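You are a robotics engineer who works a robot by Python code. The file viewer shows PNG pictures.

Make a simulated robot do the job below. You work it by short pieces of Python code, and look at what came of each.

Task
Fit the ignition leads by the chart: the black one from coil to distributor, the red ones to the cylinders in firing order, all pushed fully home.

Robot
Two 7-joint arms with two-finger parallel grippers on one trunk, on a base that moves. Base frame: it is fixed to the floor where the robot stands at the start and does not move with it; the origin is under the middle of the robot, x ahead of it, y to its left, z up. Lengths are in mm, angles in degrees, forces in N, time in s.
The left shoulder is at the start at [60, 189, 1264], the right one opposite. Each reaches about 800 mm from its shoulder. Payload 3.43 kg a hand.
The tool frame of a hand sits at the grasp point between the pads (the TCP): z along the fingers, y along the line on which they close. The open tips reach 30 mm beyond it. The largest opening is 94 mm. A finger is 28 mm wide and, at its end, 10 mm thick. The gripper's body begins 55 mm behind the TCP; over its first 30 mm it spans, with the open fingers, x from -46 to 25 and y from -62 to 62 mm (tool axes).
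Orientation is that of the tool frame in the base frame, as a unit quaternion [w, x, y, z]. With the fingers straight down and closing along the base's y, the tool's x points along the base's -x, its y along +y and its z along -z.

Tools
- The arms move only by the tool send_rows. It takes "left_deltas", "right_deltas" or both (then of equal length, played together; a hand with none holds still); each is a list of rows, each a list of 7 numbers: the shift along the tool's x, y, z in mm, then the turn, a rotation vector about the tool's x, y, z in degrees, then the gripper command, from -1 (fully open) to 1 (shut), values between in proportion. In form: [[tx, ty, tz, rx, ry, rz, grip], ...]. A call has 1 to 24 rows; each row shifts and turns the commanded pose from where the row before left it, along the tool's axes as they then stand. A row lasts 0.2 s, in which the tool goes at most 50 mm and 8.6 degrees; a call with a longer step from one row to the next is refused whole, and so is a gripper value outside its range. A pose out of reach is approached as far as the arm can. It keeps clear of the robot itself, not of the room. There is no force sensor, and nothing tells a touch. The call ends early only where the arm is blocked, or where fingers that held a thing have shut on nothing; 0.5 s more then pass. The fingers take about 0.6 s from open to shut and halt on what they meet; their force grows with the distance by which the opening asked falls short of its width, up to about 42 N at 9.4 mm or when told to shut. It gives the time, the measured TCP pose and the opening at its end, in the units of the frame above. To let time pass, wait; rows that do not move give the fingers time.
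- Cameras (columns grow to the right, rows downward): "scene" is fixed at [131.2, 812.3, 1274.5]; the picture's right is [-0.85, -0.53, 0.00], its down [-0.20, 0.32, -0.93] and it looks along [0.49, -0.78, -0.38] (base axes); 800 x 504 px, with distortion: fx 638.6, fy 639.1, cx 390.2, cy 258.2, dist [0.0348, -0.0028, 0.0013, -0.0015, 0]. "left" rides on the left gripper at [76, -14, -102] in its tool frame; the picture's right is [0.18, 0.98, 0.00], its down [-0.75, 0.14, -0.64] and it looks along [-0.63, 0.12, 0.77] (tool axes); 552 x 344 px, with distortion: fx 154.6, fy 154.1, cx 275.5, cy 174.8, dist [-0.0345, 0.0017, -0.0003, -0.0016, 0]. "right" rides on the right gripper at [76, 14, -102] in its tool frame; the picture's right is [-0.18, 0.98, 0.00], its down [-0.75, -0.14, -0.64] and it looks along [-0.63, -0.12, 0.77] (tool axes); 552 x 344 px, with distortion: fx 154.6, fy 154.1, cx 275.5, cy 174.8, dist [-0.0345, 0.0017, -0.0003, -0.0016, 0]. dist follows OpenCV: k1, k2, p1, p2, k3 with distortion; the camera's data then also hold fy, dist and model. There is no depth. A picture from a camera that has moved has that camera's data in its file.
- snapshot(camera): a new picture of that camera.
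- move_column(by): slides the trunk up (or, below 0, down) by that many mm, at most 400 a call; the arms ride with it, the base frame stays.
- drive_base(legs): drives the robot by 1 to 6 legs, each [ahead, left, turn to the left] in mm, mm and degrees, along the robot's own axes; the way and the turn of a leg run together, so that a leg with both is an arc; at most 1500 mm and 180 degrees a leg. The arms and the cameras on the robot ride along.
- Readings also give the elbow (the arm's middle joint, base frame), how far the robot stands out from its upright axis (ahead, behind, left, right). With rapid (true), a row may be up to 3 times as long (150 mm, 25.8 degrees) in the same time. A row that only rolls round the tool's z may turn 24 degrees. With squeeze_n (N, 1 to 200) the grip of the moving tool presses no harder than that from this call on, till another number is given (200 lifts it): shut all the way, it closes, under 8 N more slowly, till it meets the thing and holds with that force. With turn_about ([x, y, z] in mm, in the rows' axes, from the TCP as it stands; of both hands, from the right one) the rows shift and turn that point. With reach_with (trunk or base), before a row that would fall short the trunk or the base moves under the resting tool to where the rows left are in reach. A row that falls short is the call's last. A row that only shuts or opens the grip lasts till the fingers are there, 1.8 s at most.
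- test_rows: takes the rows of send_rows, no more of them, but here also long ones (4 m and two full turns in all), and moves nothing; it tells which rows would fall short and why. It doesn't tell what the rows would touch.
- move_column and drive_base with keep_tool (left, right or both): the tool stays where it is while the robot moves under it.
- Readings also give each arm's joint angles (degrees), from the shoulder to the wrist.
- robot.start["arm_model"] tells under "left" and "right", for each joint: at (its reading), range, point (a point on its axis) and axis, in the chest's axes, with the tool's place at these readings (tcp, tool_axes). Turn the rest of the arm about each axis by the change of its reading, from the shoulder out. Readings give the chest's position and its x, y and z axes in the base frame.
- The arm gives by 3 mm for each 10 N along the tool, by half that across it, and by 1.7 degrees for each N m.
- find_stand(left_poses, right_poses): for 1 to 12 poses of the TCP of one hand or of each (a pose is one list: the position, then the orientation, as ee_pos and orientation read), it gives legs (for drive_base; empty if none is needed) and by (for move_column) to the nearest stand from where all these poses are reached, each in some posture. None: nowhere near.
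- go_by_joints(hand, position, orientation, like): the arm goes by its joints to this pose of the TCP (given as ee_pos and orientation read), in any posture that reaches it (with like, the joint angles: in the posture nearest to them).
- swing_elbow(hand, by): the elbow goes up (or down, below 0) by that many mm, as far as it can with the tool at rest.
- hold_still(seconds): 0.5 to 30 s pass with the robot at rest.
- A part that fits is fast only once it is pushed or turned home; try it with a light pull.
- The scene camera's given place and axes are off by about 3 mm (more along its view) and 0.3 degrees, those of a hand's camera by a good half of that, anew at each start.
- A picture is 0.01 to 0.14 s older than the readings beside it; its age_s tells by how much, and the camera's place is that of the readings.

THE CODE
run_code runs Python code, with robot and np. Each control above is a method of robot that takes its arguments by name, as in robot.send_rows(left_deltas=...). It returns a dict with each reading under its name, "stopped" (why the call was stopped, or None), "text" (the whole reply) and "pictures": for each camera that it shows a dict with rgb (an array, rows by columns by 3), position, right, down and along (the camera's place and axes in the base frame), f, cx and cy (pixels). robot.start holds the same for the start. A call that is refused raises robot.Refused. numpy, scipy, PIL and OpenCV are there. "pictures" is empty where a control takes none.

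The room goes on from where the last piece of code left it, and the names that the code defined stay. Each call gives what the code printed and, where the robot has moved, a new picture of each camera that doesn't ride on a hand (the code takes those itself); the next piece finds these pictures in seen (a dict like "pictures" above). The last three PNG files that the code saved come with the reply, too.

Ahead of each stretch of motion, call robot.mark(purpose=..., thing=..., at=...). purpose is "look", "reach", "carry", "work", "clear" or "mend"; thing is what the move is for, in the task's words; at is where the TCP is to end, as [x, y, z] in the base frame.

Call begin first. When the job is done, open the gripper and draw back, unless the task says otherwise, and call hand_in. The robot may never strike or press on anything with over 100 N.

Request:
begin()

```text
The code runs in /workdir/runs/start0.
time_s: 0.0
left_ee_pos: [465.7, 220.7, 1090.7]
left_orientation: [-0.001, 0.0, 1.0, 0.0]
left_finger_gap: 94.1
left_joint angles: [4.6, 27.7, 18.3, 96.3, 0.0, 37.7, -4.6]
left_elbow: [270.9, 204.0, 1490.5]
right_ee_pos: [337.9, -416.0, 1088.0]
right_orientation: [-0.001, 0.0, 1.0, 0.0]
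right_finger_gap: 93.9
right_joint angles: [39.5, 22.2, 18.0, 109.1, 0.0, 30.6, -39.5]
right_elbow: [205.8, -309.1, 1510.2]
trunk travel left (down, up): [-836.0, 154.0]
robot x, y, heading: [-1.5, -3.2, 0.0]
stands out: [512.0, 230.0, 282.0, 478.0]
chest position: [1.5, -1.1, 1264.0]
chest axes: [[1.0, 0.0, -0.0016], [0.0, 1.0, 0.0006], [0.0016, -0.0006, 1.0]]
at 0 s; pictures: scene
```

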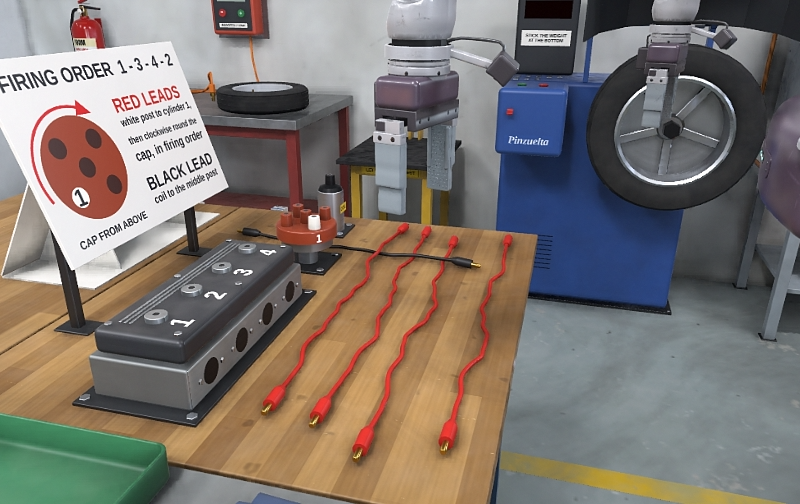

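```python
import cv2
from PIL import Image
print({k:v for k,v in robot.start.items() if k not in('pictures','text')})
P={}
for c in ['scene','left','right']:
    r=robot.snapshot(camera=c)
    P[c]=r['pictures'][c]
    print({k:v for k,v in P[c].items() if k!='rgb'})
def save(p,name,s=2,box=None):
    im=Image.fromarray(p['rgb'] if isinstance(p,dict) else p)
    if box: im=im.crop(box)
    im=im.resize((int(im.width*s),int(im.height*s)),Image.LANCZOS)
    im.save(name)
save(P['scene'],'s.png',2);save(P['left'],'l.png',3);save(P['right'],'r.png',3)
```

```text
{'stopped': None, 'time_s': 0.0, 'left_ee_pos': [465.7, 220.7, 1090.7], 'left_orientation': [-0.001, 0.0, 1.0, 0.0], 'left_finger_gap': 94.1, 'left_joint angles': [4.6, 27.7, 18.3, 96.3, 0.0, 37.7, -4.6], 'left_elbow': [270.9, 204.0, 1490.5], 'right_ee_pos': [337.9, -416.0, 1088.0], 'right_orientation': [-0.001, 0.0, 1.0, 0.0], 'right_finger_gap': 93.9, 'right_joint angles': [39.5, 22.2, 18.0, 109.1, 0.0, 30.6, -39.5], 'right_elbow': [205.8, -309.1, 1510.2], 'trunk travel left (down, up)': [-836.0, 154.0], 'robot x, y, heading': [-1.5, -3.2, 0.0], 'stands out': [512.0, 230.0, 282.0, 478.0], 'chest position': [1.5, -1.1, 1264.0], 'chest axes': [[1.0, 0.0, -0.0016], [0.0, 1.0, 0.0006], [0.0016, -0.0006, 1.0]], 'arm_model': {'left': {'at': [4.55, 27.72, 18.27, 96.29, 0.0, 37.69, -4.55], 'range': [[-129.0, 129.0], [-18.0, 155.0], [-26.0, 95.0], [2.0, 147.0], [-164.0, 164.0], [-115.0, 55.0], [-172.0, 172.0]], 'point': [[58.2, 189.5, -99.6], [58.0, 189.6, 0.4], [131.4, 195.5, 141.0], [269.1, 206.5, 226.6], [349.3, 212.9, 179.5], [461.7, 221.7, 34.2], [461.9, 221.7, -35.8]], 'axis': [[-0.0016, 0.0006, 1.0], [-0.0794, 0.9968, -0.0007], [-0.0794, 0.9968, -0.0007], [-0.0794, 0.9968, -0.0007], [-0.6112, -0.0481, 0.79], [-0.0794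, 0.9968, -0.0007], [-0.0022, 0.0005, 1.0]], 'slides': [False, False, False, False, False, False, False], 'tcp': [462.2, 221.6, -170.8], 'tool_axes': [[-1.0, 0.0, -0.0022], [0.0, 1.0, -0.0005], [0.0022, -0.0005, -1.0]]}, 'right': {'at': [39.51, 22.24, 18.01, 109.13, 0.03, 30.59, -39.53], 'range': [[-129.0, 129.0], [-18.0, 155.0], [-26.0, 95.0], [2.0, 147.0], [-164.0, 164.0], [-115.0, 55.0], [-172.0, 172.0]], 'point': [[58.2, -188.2, -99.4], [58.0, -188.1, 0.6], [104.2, -226.2, 147.6], [203.6, -308.3, 246.6], [260.7, -355.3, 189.9], [333.2, -415.0, 31.8], [333.4, -415.1, -38.2]], 'axis': [[0.0016, -0.0006, -1.0], [0.6362, 0.7716, 0.0005], [0.6362, 0.7716, 0.0005], [0.6362, 0.7716, 0.0005], [0.3943, -0.3245, -0.8598], [0.6365, 0.7712, 0.0009], [0.0021, -0.0006, -1.0]], 'slides': [False, False, False, False, False, False, False], 'tcp': [333.7, -415.2, -173.2], 'tool_axes': [[-1.0, 0.0, -0.0021], [0.0, 1.0, -0.0006], [0.0021, -0.0006, -1.0]]}}}
{'position': array([ 131.2,  812.3, 1274.5]), 'right': array([-0.8468, -0.5318,  0.    ]), 'down': array([-0.2019,  0.3214, -0.9252]), 'along': array([ 0.492 , -0.7835, -0.3796]), 'f': 638.6, 'cx': 390.2, 'cy': 258.2, 'fy': 639.1, 'dist': array([ 0.0348, -0.0028,  0.0013, -0.0015,  0.    ]), 'model': 'radial', 'age_s': 0.03}
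{'position': array([ 389.2,  208.7, 1194.5]), 'right': array([-0.1844,  0.9828,  0.0013]), 'down': array([0.7554, 0.1409, 0.64  ]), 'along': array([ 0.6288,  0.1189, -0.7684]), 'f': 154.6, 'cx': 275.5, 'cy': 174.8, 'fy': 154.1, 'dist': array([-0.0345,  0.0017, -0.0003, -0.0016,  0.    ]), 'model': 'radial', 'age_s': 0.038}
{'position': array([ 261. , -402.1, 1190. ]), 'right': array([1.852e-01, 9.827e-01, 3.000e-04]), 'down': array([ 0.7549, -0.1425,  0.6402]), 'along': array([ 0.6292, -0.1183, -0.7681]), 'f': 154.6, 'cx': 275.5, 'cy': 174.8, 'fy': 154.1, 'dist': array([-0.0345,  0.0017, -0.0003, -0.0016,  0.    ]), 'model': 'radial', 'age_s': 0.028}
at 0 s; pictures: s.png, l.png, r.png
```

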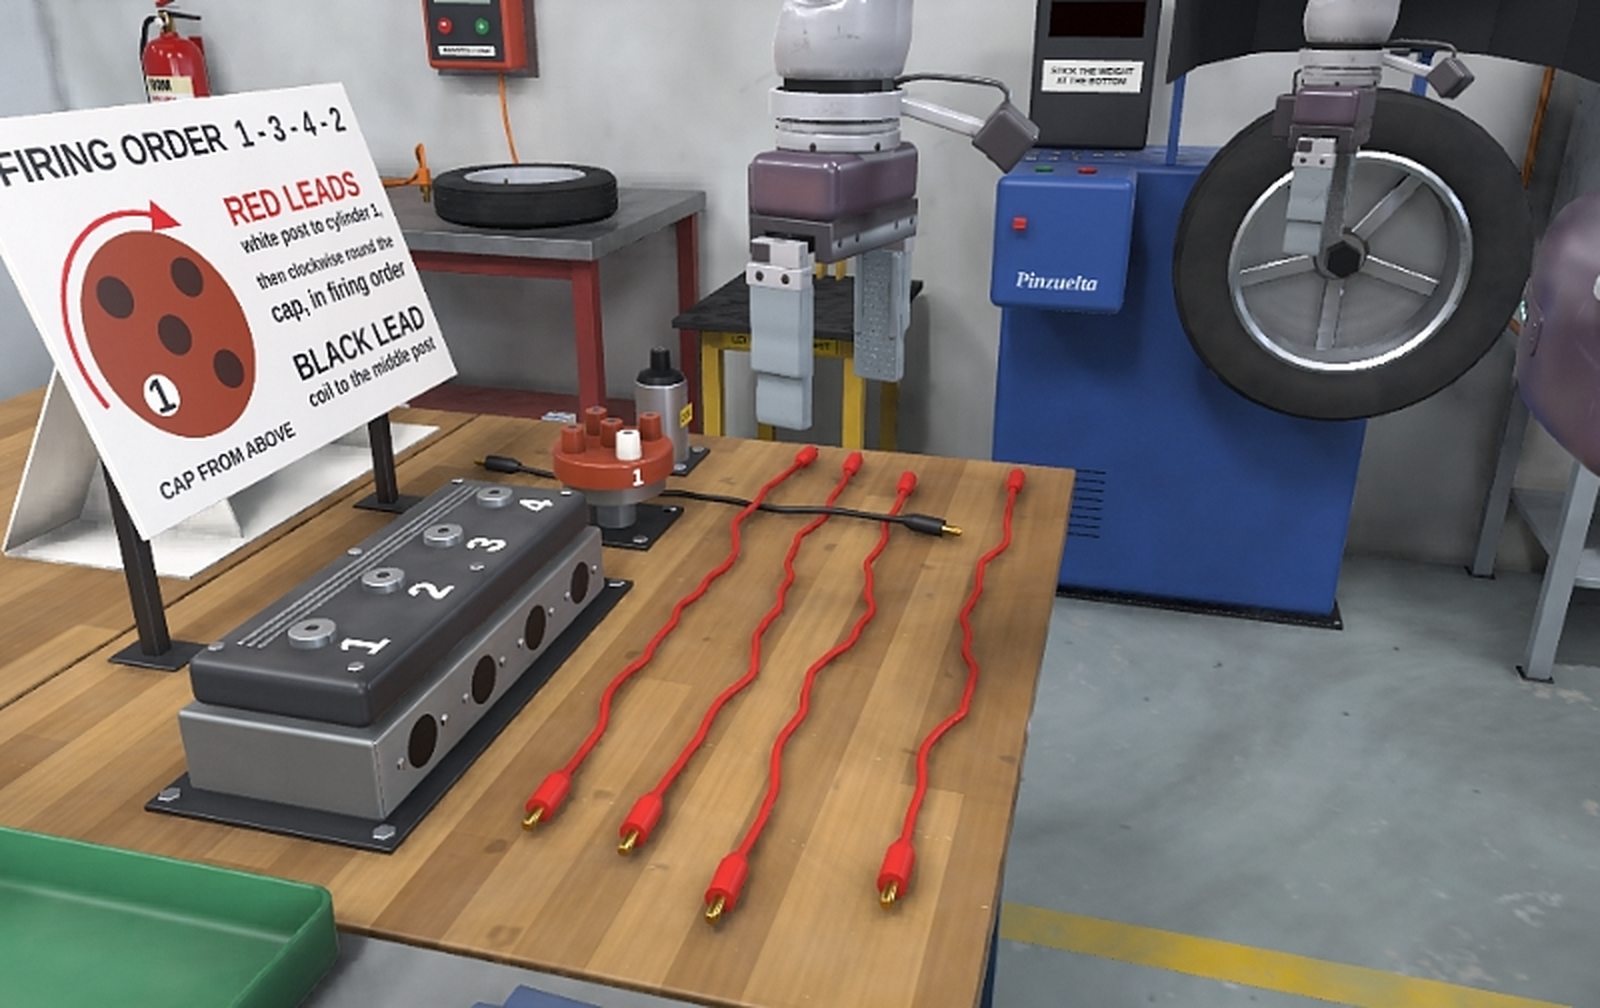

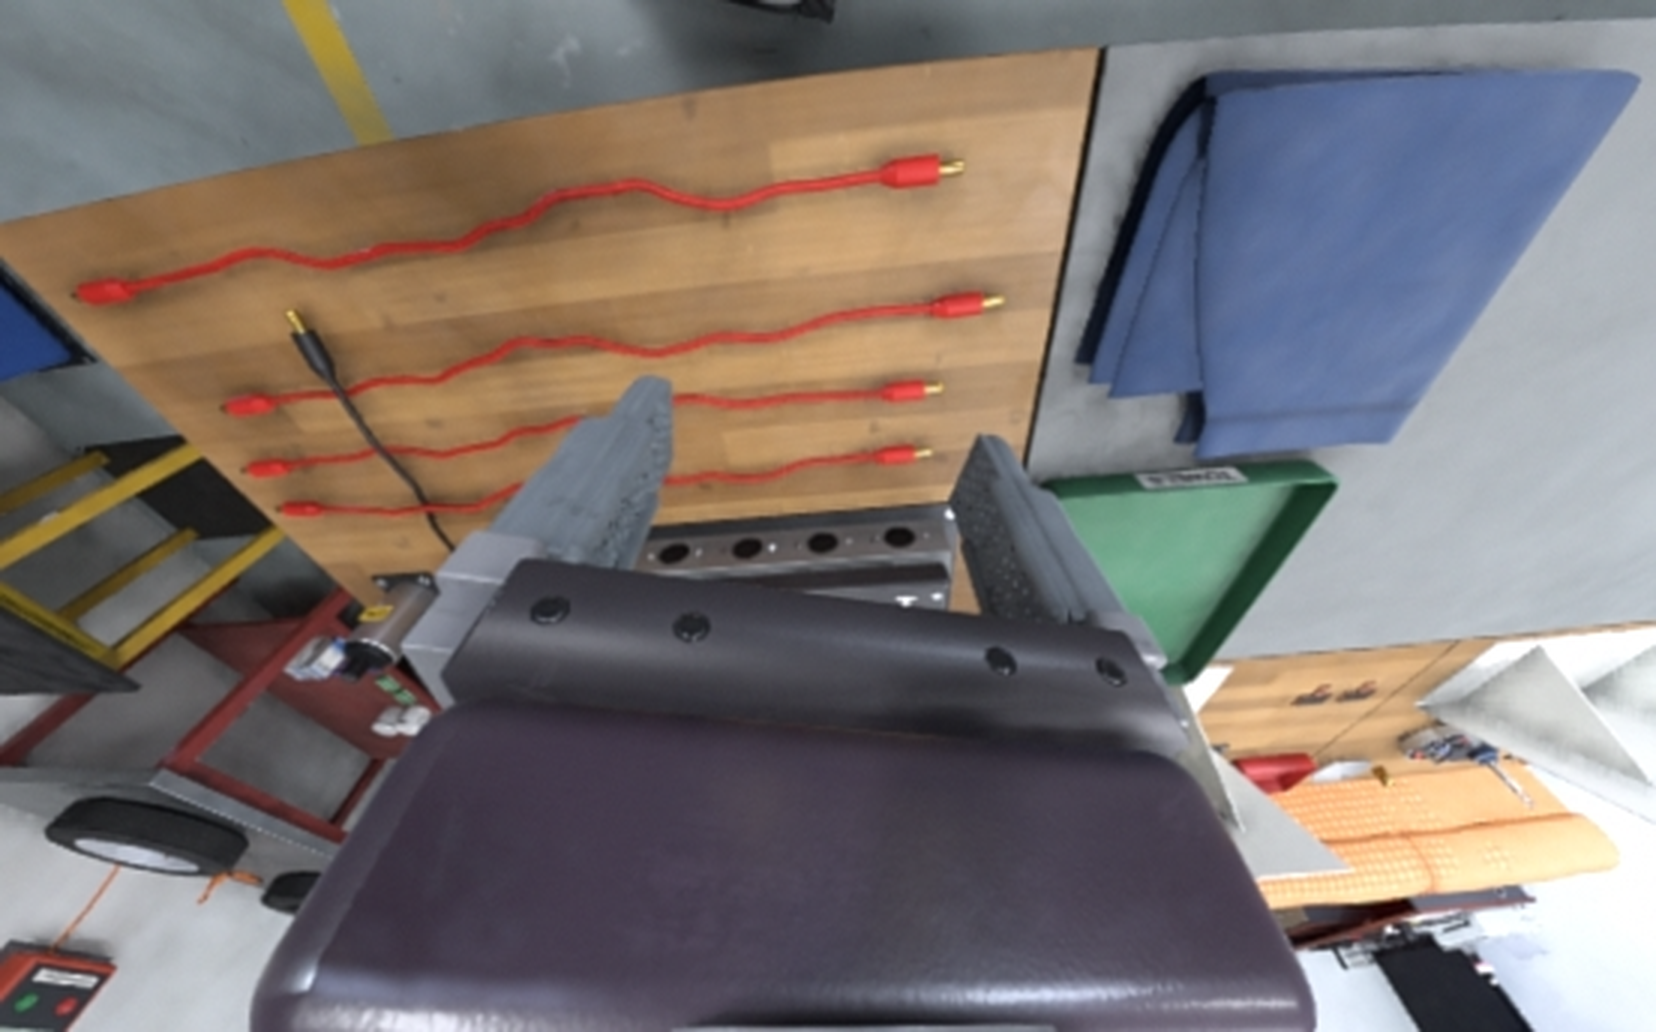

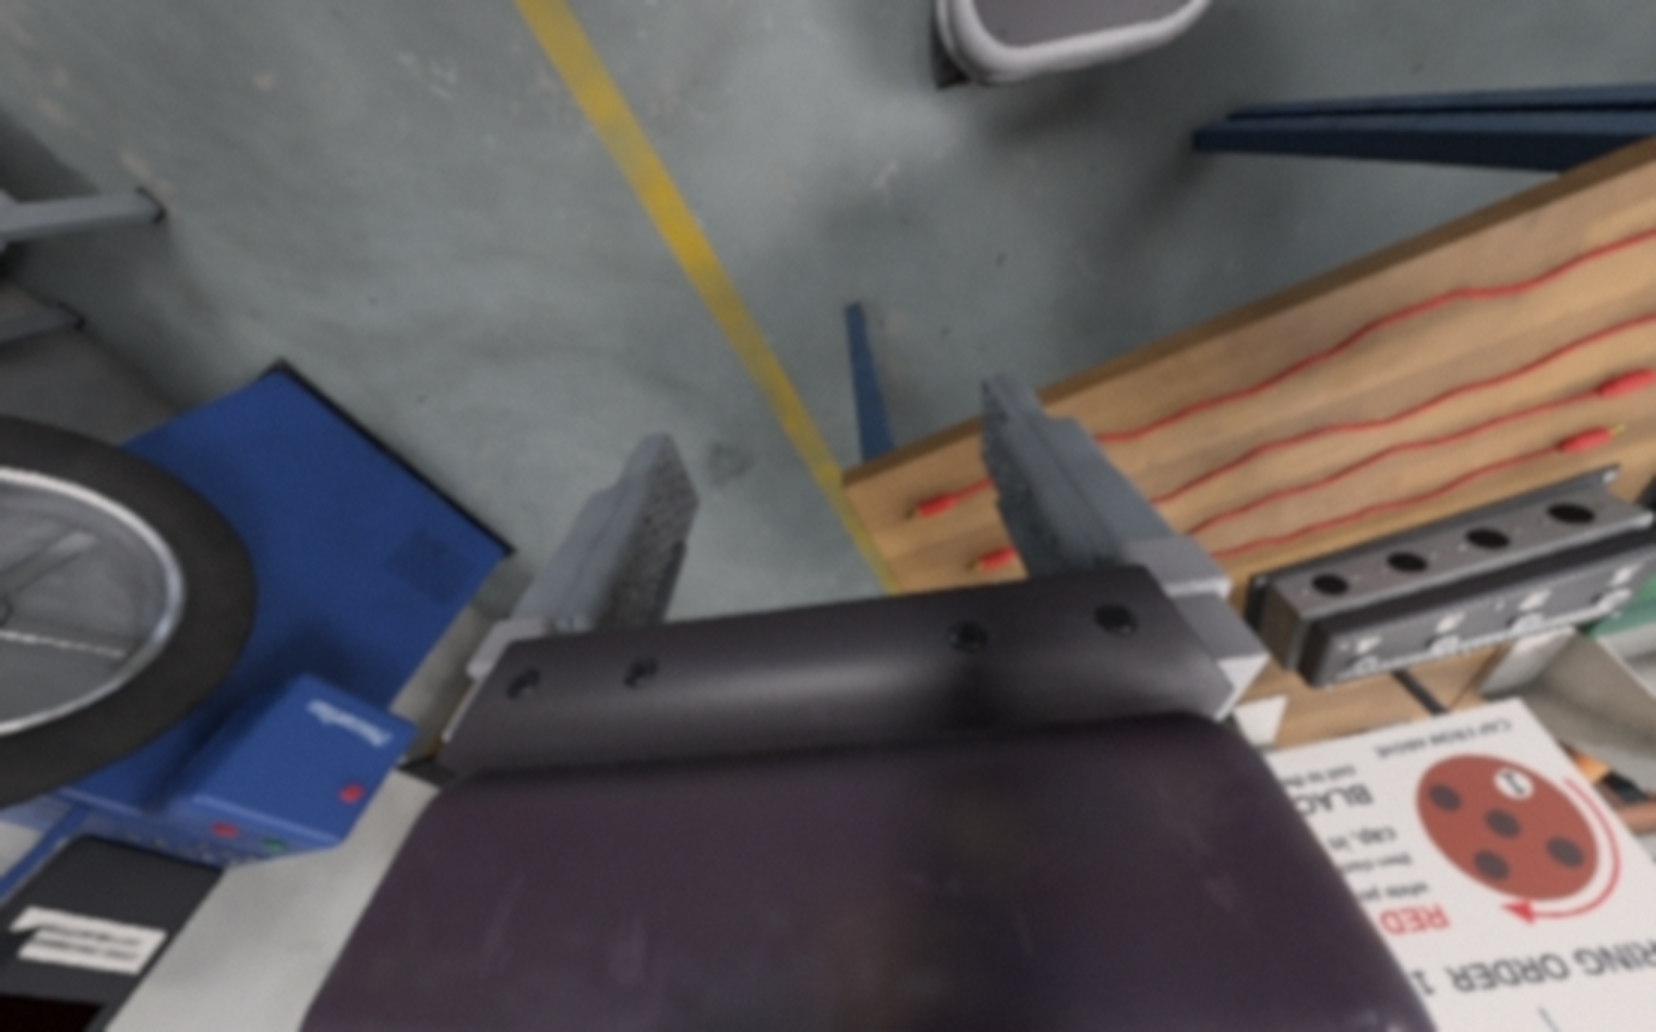

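```python
def K(p): return np.array([[p['f'],0,p['cx']],[0,p['fy'],p['cy']],[0,0,1.]])
def Rc(p):
    M=np.array([p['right'],p['down'],p['along']]).T
    u,s,vt=np.linalg.svd(M); return u@vt
def ray(p,uv):
    n=cv2.undistortPointsIter(np.array([[uv]],float),K(p),np.array(p['dist'],float),None,None,(cv2.TERM_CRITERIA_COUNT|cv2.TERM_CRITERIA_EPS,100,1e-9))[0,0]
    d=Rc(p)@np.array([n[0],n[1],1.]); return np.array(p['position'],float),d/np.linalg.norm(d)
def proj(p,X):
    X=np.atleast_2d(np.array(X,float)); Y=(X-np.array(p['position']))@Rc(p)
    return cv2.projectPoints(Y,np.zeros(3),np.zeros(3),K(p),np.array(p['dist'],float))[0][:,0]
def onz(p,uv,z):
    o,d=ray(p,uv); return o+d*(z-o[2])/d[2]
def tri(*obs):
    A=np.zeros((3,3));b=np.zeros(3);L=[]
    for p,uv in obs:
        o,d=ray(p,uv);M=np.eye(3)-np.outer(d,d);A+=M;b+=M@o;L.append((o,M))
    X=np.linalg.solve(A,b)
    return X,[round(float(np.linalg.norm(M@(X-o))),1) for o,M in L]
np.set_printoptions(precision=1,suppress=True)
def avg(cam,n=8):
    ps=[robot.snapshot(camera=cam)['pictures'][cam] for i in range(n)]
    p=dict(ps[-1]); p['rgb']=np.clip(np.mean([q['rgb'].astype(float) for q in ps],0)+.5,0,255).astype(np.uint8); return p
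from PIL import ImageDraw
def zoom(p,box,name,s=8,step=10,marks=None):
    im=Image.fromarray(p['rgb']).crop(box); im=im.resize((im.width*s,im.height*s),Image.BICUBIC)
    d=ImageDraw.Draw(im)
    for u in range((box[0]//step+1)*step,box[2],step):
        x=(u-box[0]+.5)*s; d.line([(x,0),(x,8)],fill='yellow'); d.text((x+2,8),str(u),fill='yellow')
    for v in range((box[1]//step+1)*step,box[3],step):
        y=(v-box[1]+.5)*s; d.line([(0,y),(8,y)],fill='yellow'); d.text((10,y-5),str(v),fill='yellow')
    if marks is not None:
        for m in marks:
            x=(m[0]-box[0]+.5)*s;y=(m[1]-box[1]+.5)*s
            d.line([(x-4,y),(x+4,y)],fill='cyan');d.line([(x,y-4),(x,y+4)],fill='cyan')
    if name: im.save(name)
    return im
S0=avg('scene',4);L0=avg('left',4);R0=avg('right',4)
print(robot.snapshot(camera='scene')['time_s'], np.abs(S0['rgb'].astype(int)-P['scene']['rgb']).mean())
zoom(S0,(225,165,365,285),'a.png',10)
zoom(S0,(240,370,480,480),'b.png',6)
zoom(S0,(360,205,540,295),'c.png',8)
```

```text
Traceback (most recent call last):
  File "code2", line 39, in <module>
    print(robot.snapshot(camera='scene')['time_s'], np.abs(S0['rgb'].astype(int)-P['scene']['rgb']).mean())
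          ~~~~~~~~~~~~~~~~~~~~~~~~~~~~~~^^^^^^^^^^
KeyError: 'time_s'
at 0 s; pictures: none, as the robot has not moved
```

```python
print(np.abs(S0['rgb'].astype(int)-P['scene']['rgb']).mean())
zoom(S0,(225,165,365,285),'a.png',10)
zoom(S0,(240,370,480,480),'b.png',6)
zoom(S0,(360,205,540,295),'c.png',8)
```

```text
0.6572809193121694
at 0 s; pictures: a.png, b.png, c.png
```

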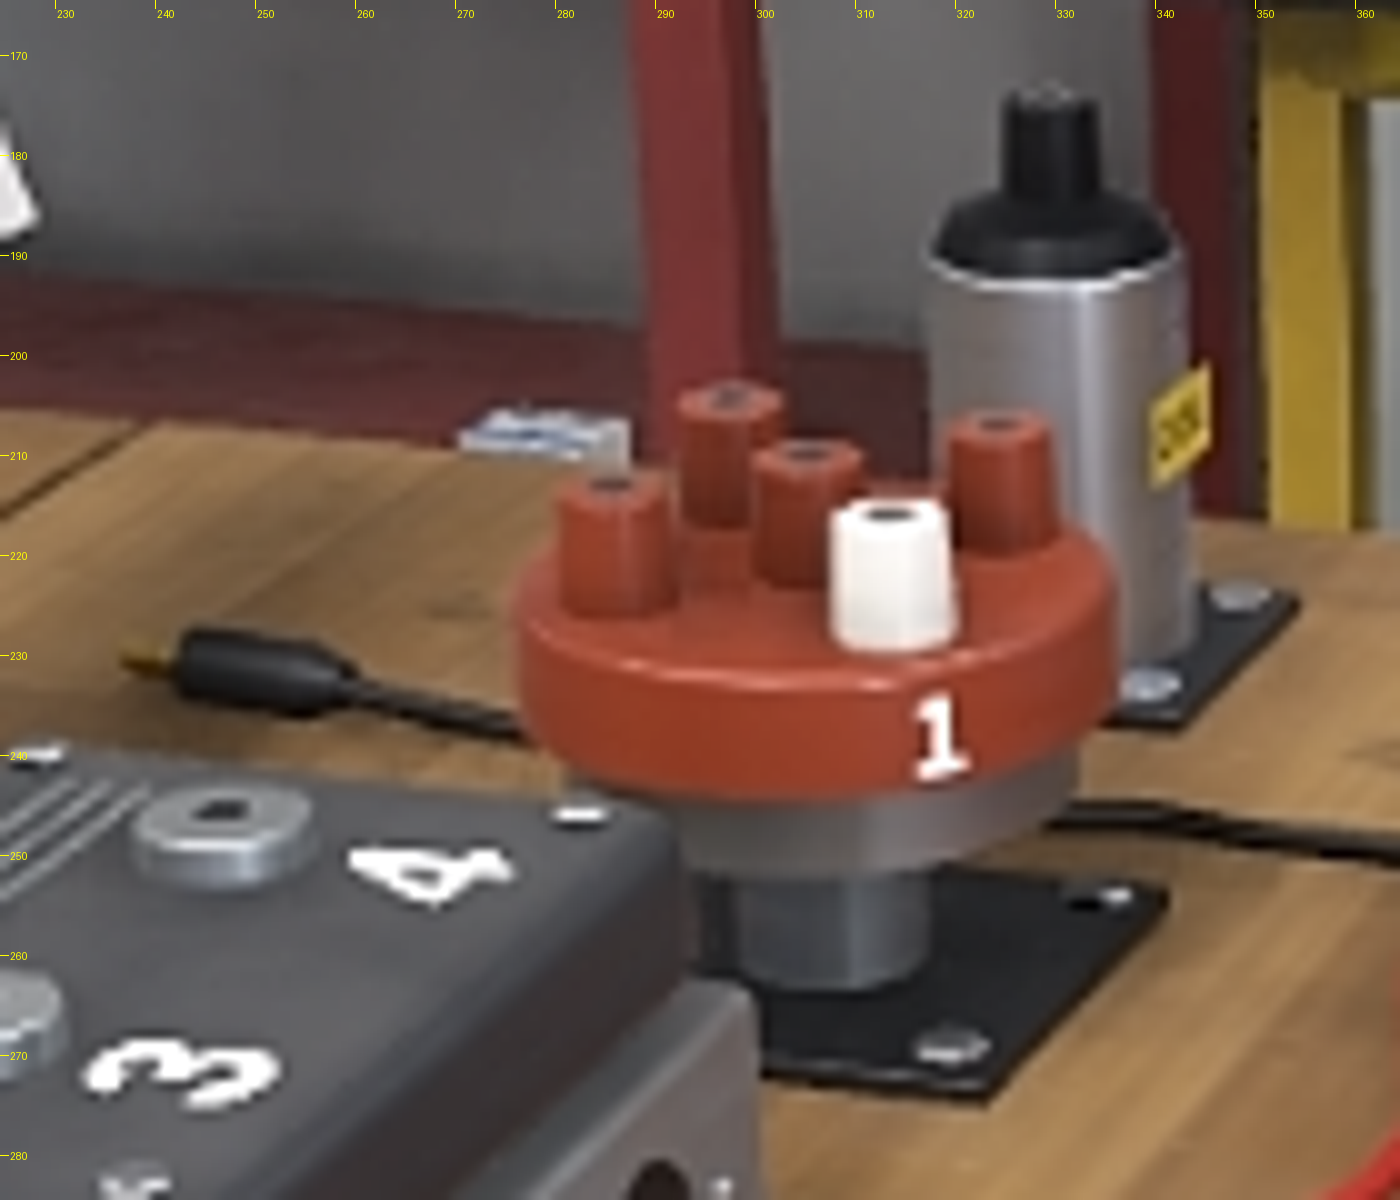

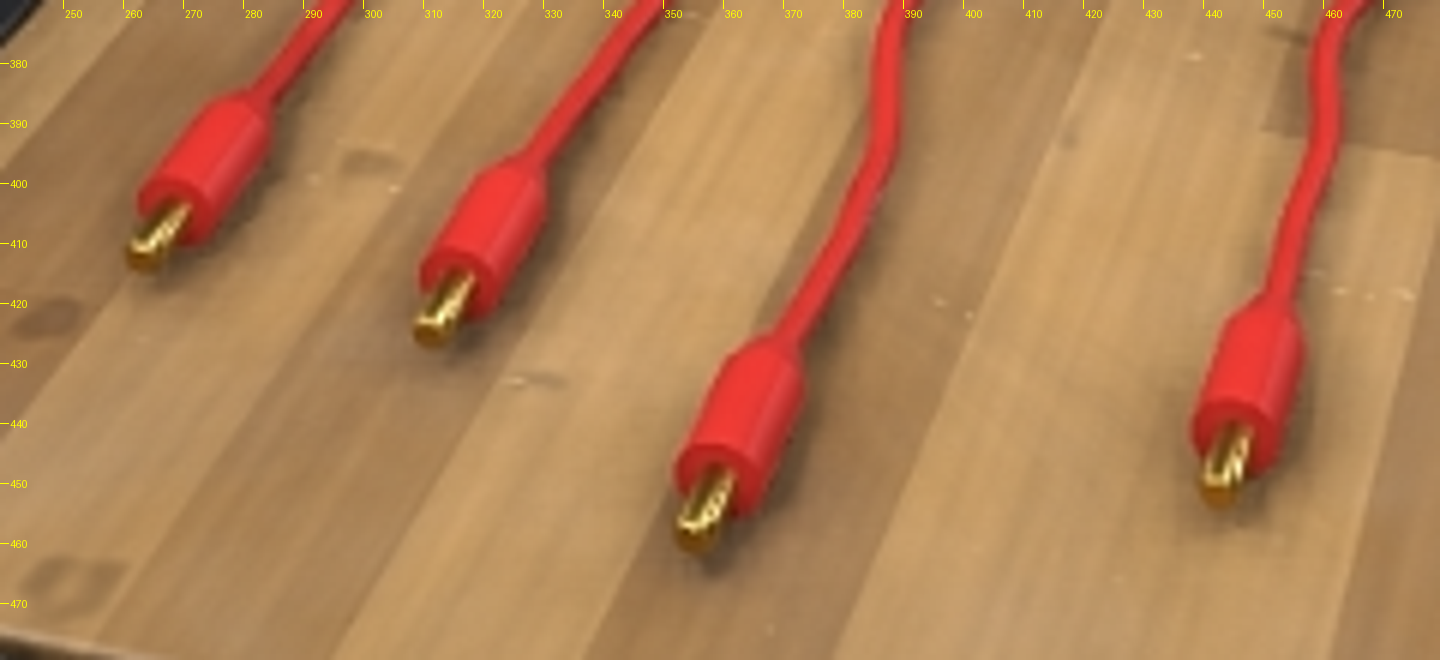

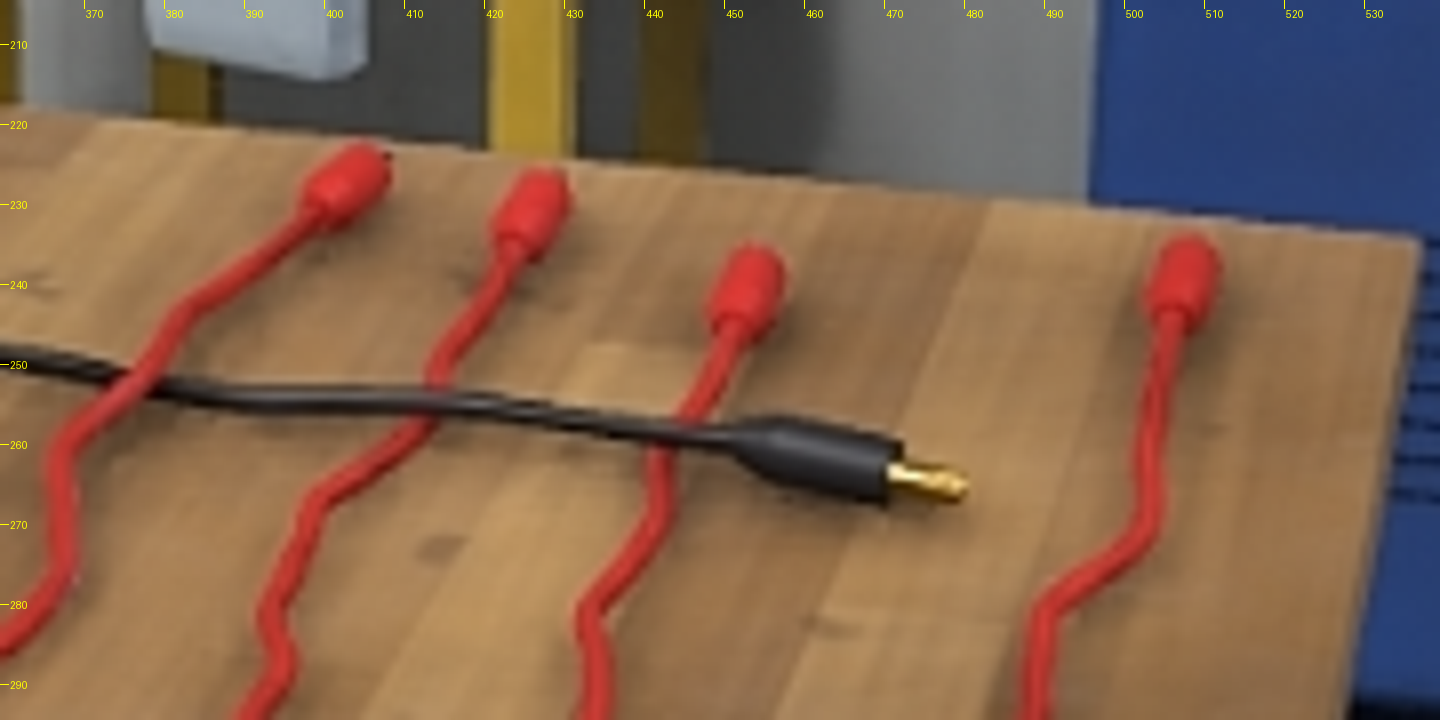

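```python
zoom(L0,(260,35,380,215),'a.png',7)
zoom(L0,(10,80,170,240),'b.png',8)
zoom(S0,(60,230,330,440),'c.png',6)
```

```text
at 0 s; pictures: a.png, b.png, c.png
```

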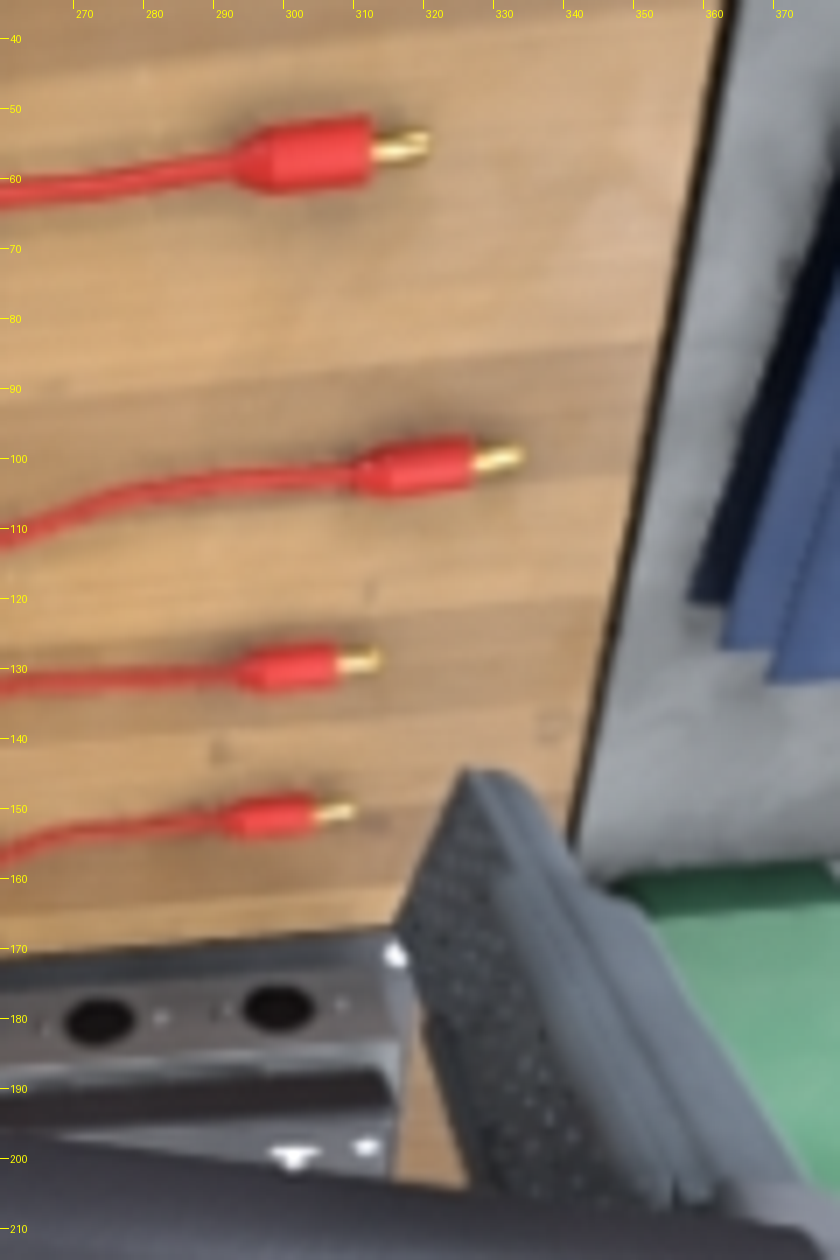

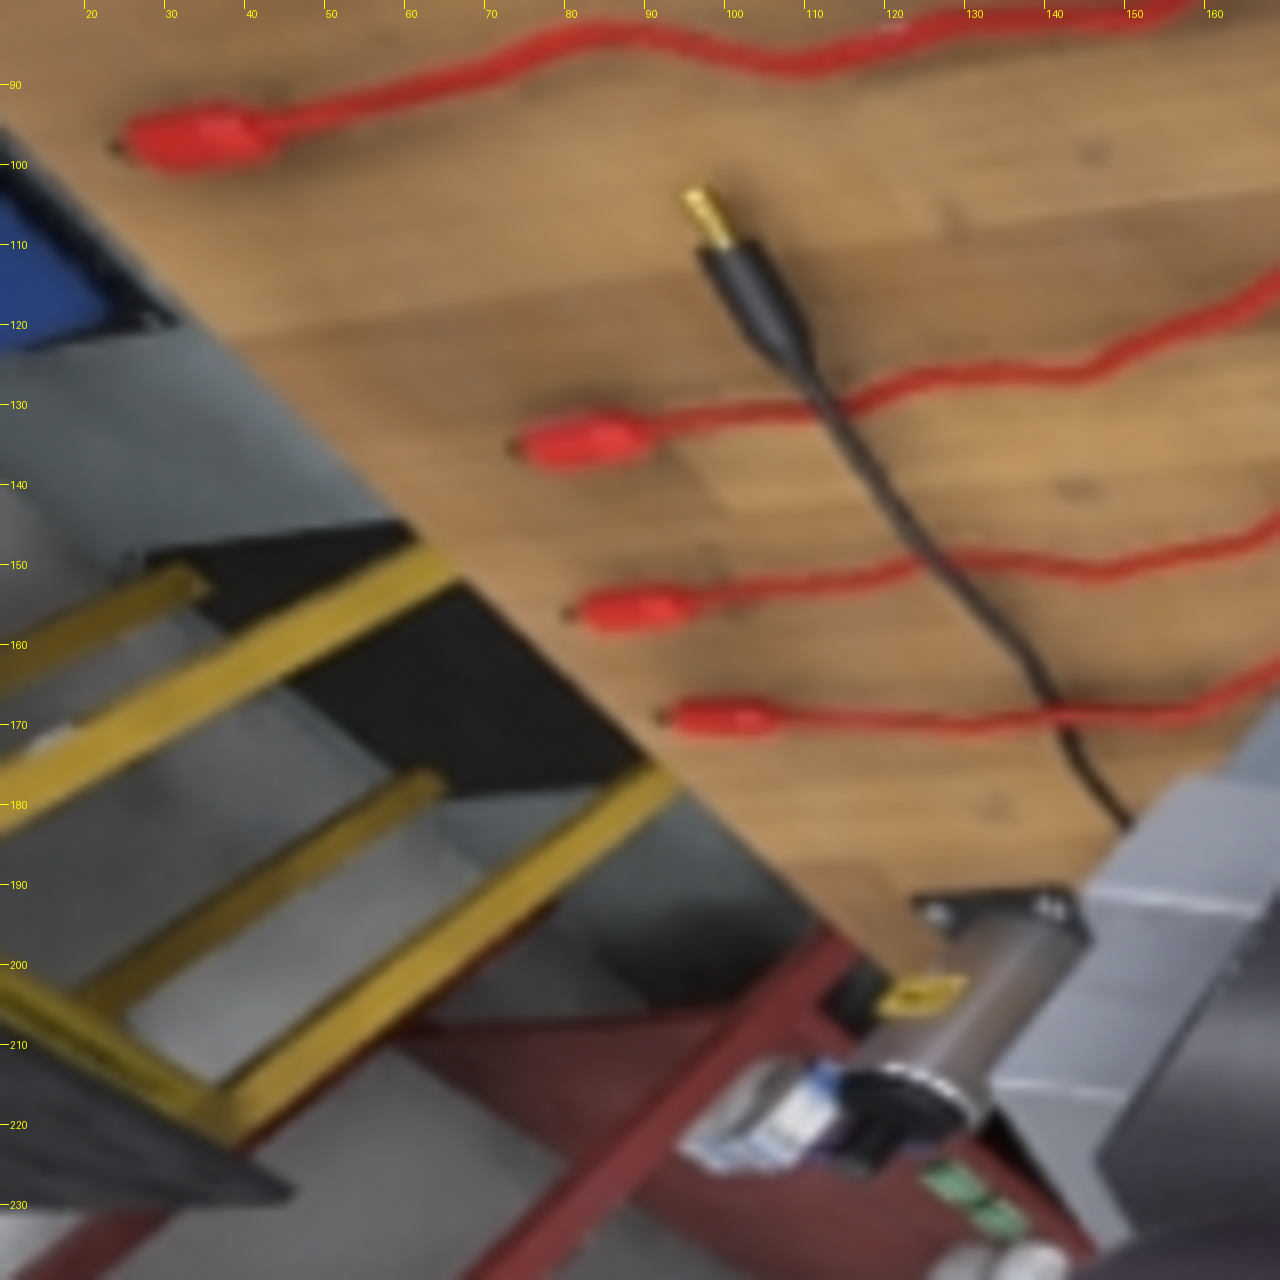

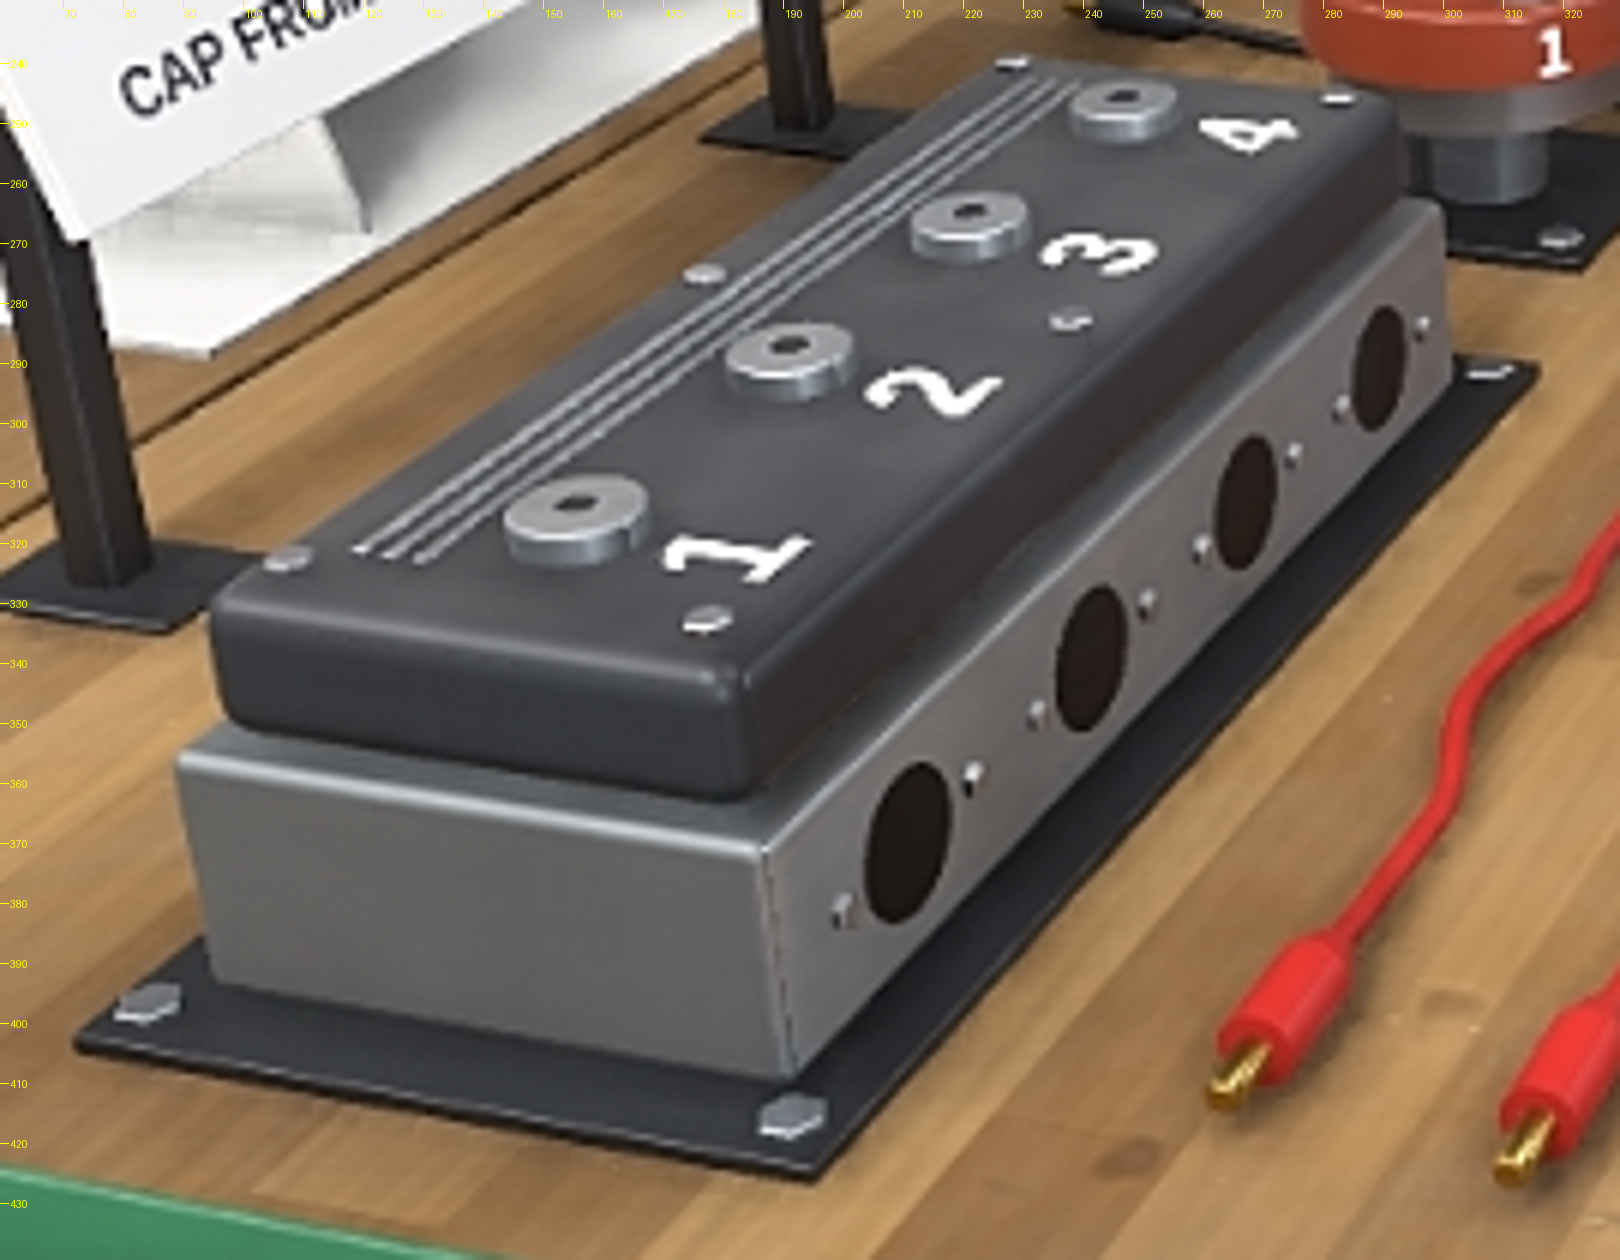

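```python
zoom(R0,(392,100,552,260),'a.png',8)
zoom(R0,(270,120,400,220),'b.png',8)
zoom(S0,(0,30,240,345),'c.png',4)
```

```text
at 0 s; pictures: a.png, b.png, c.png
```

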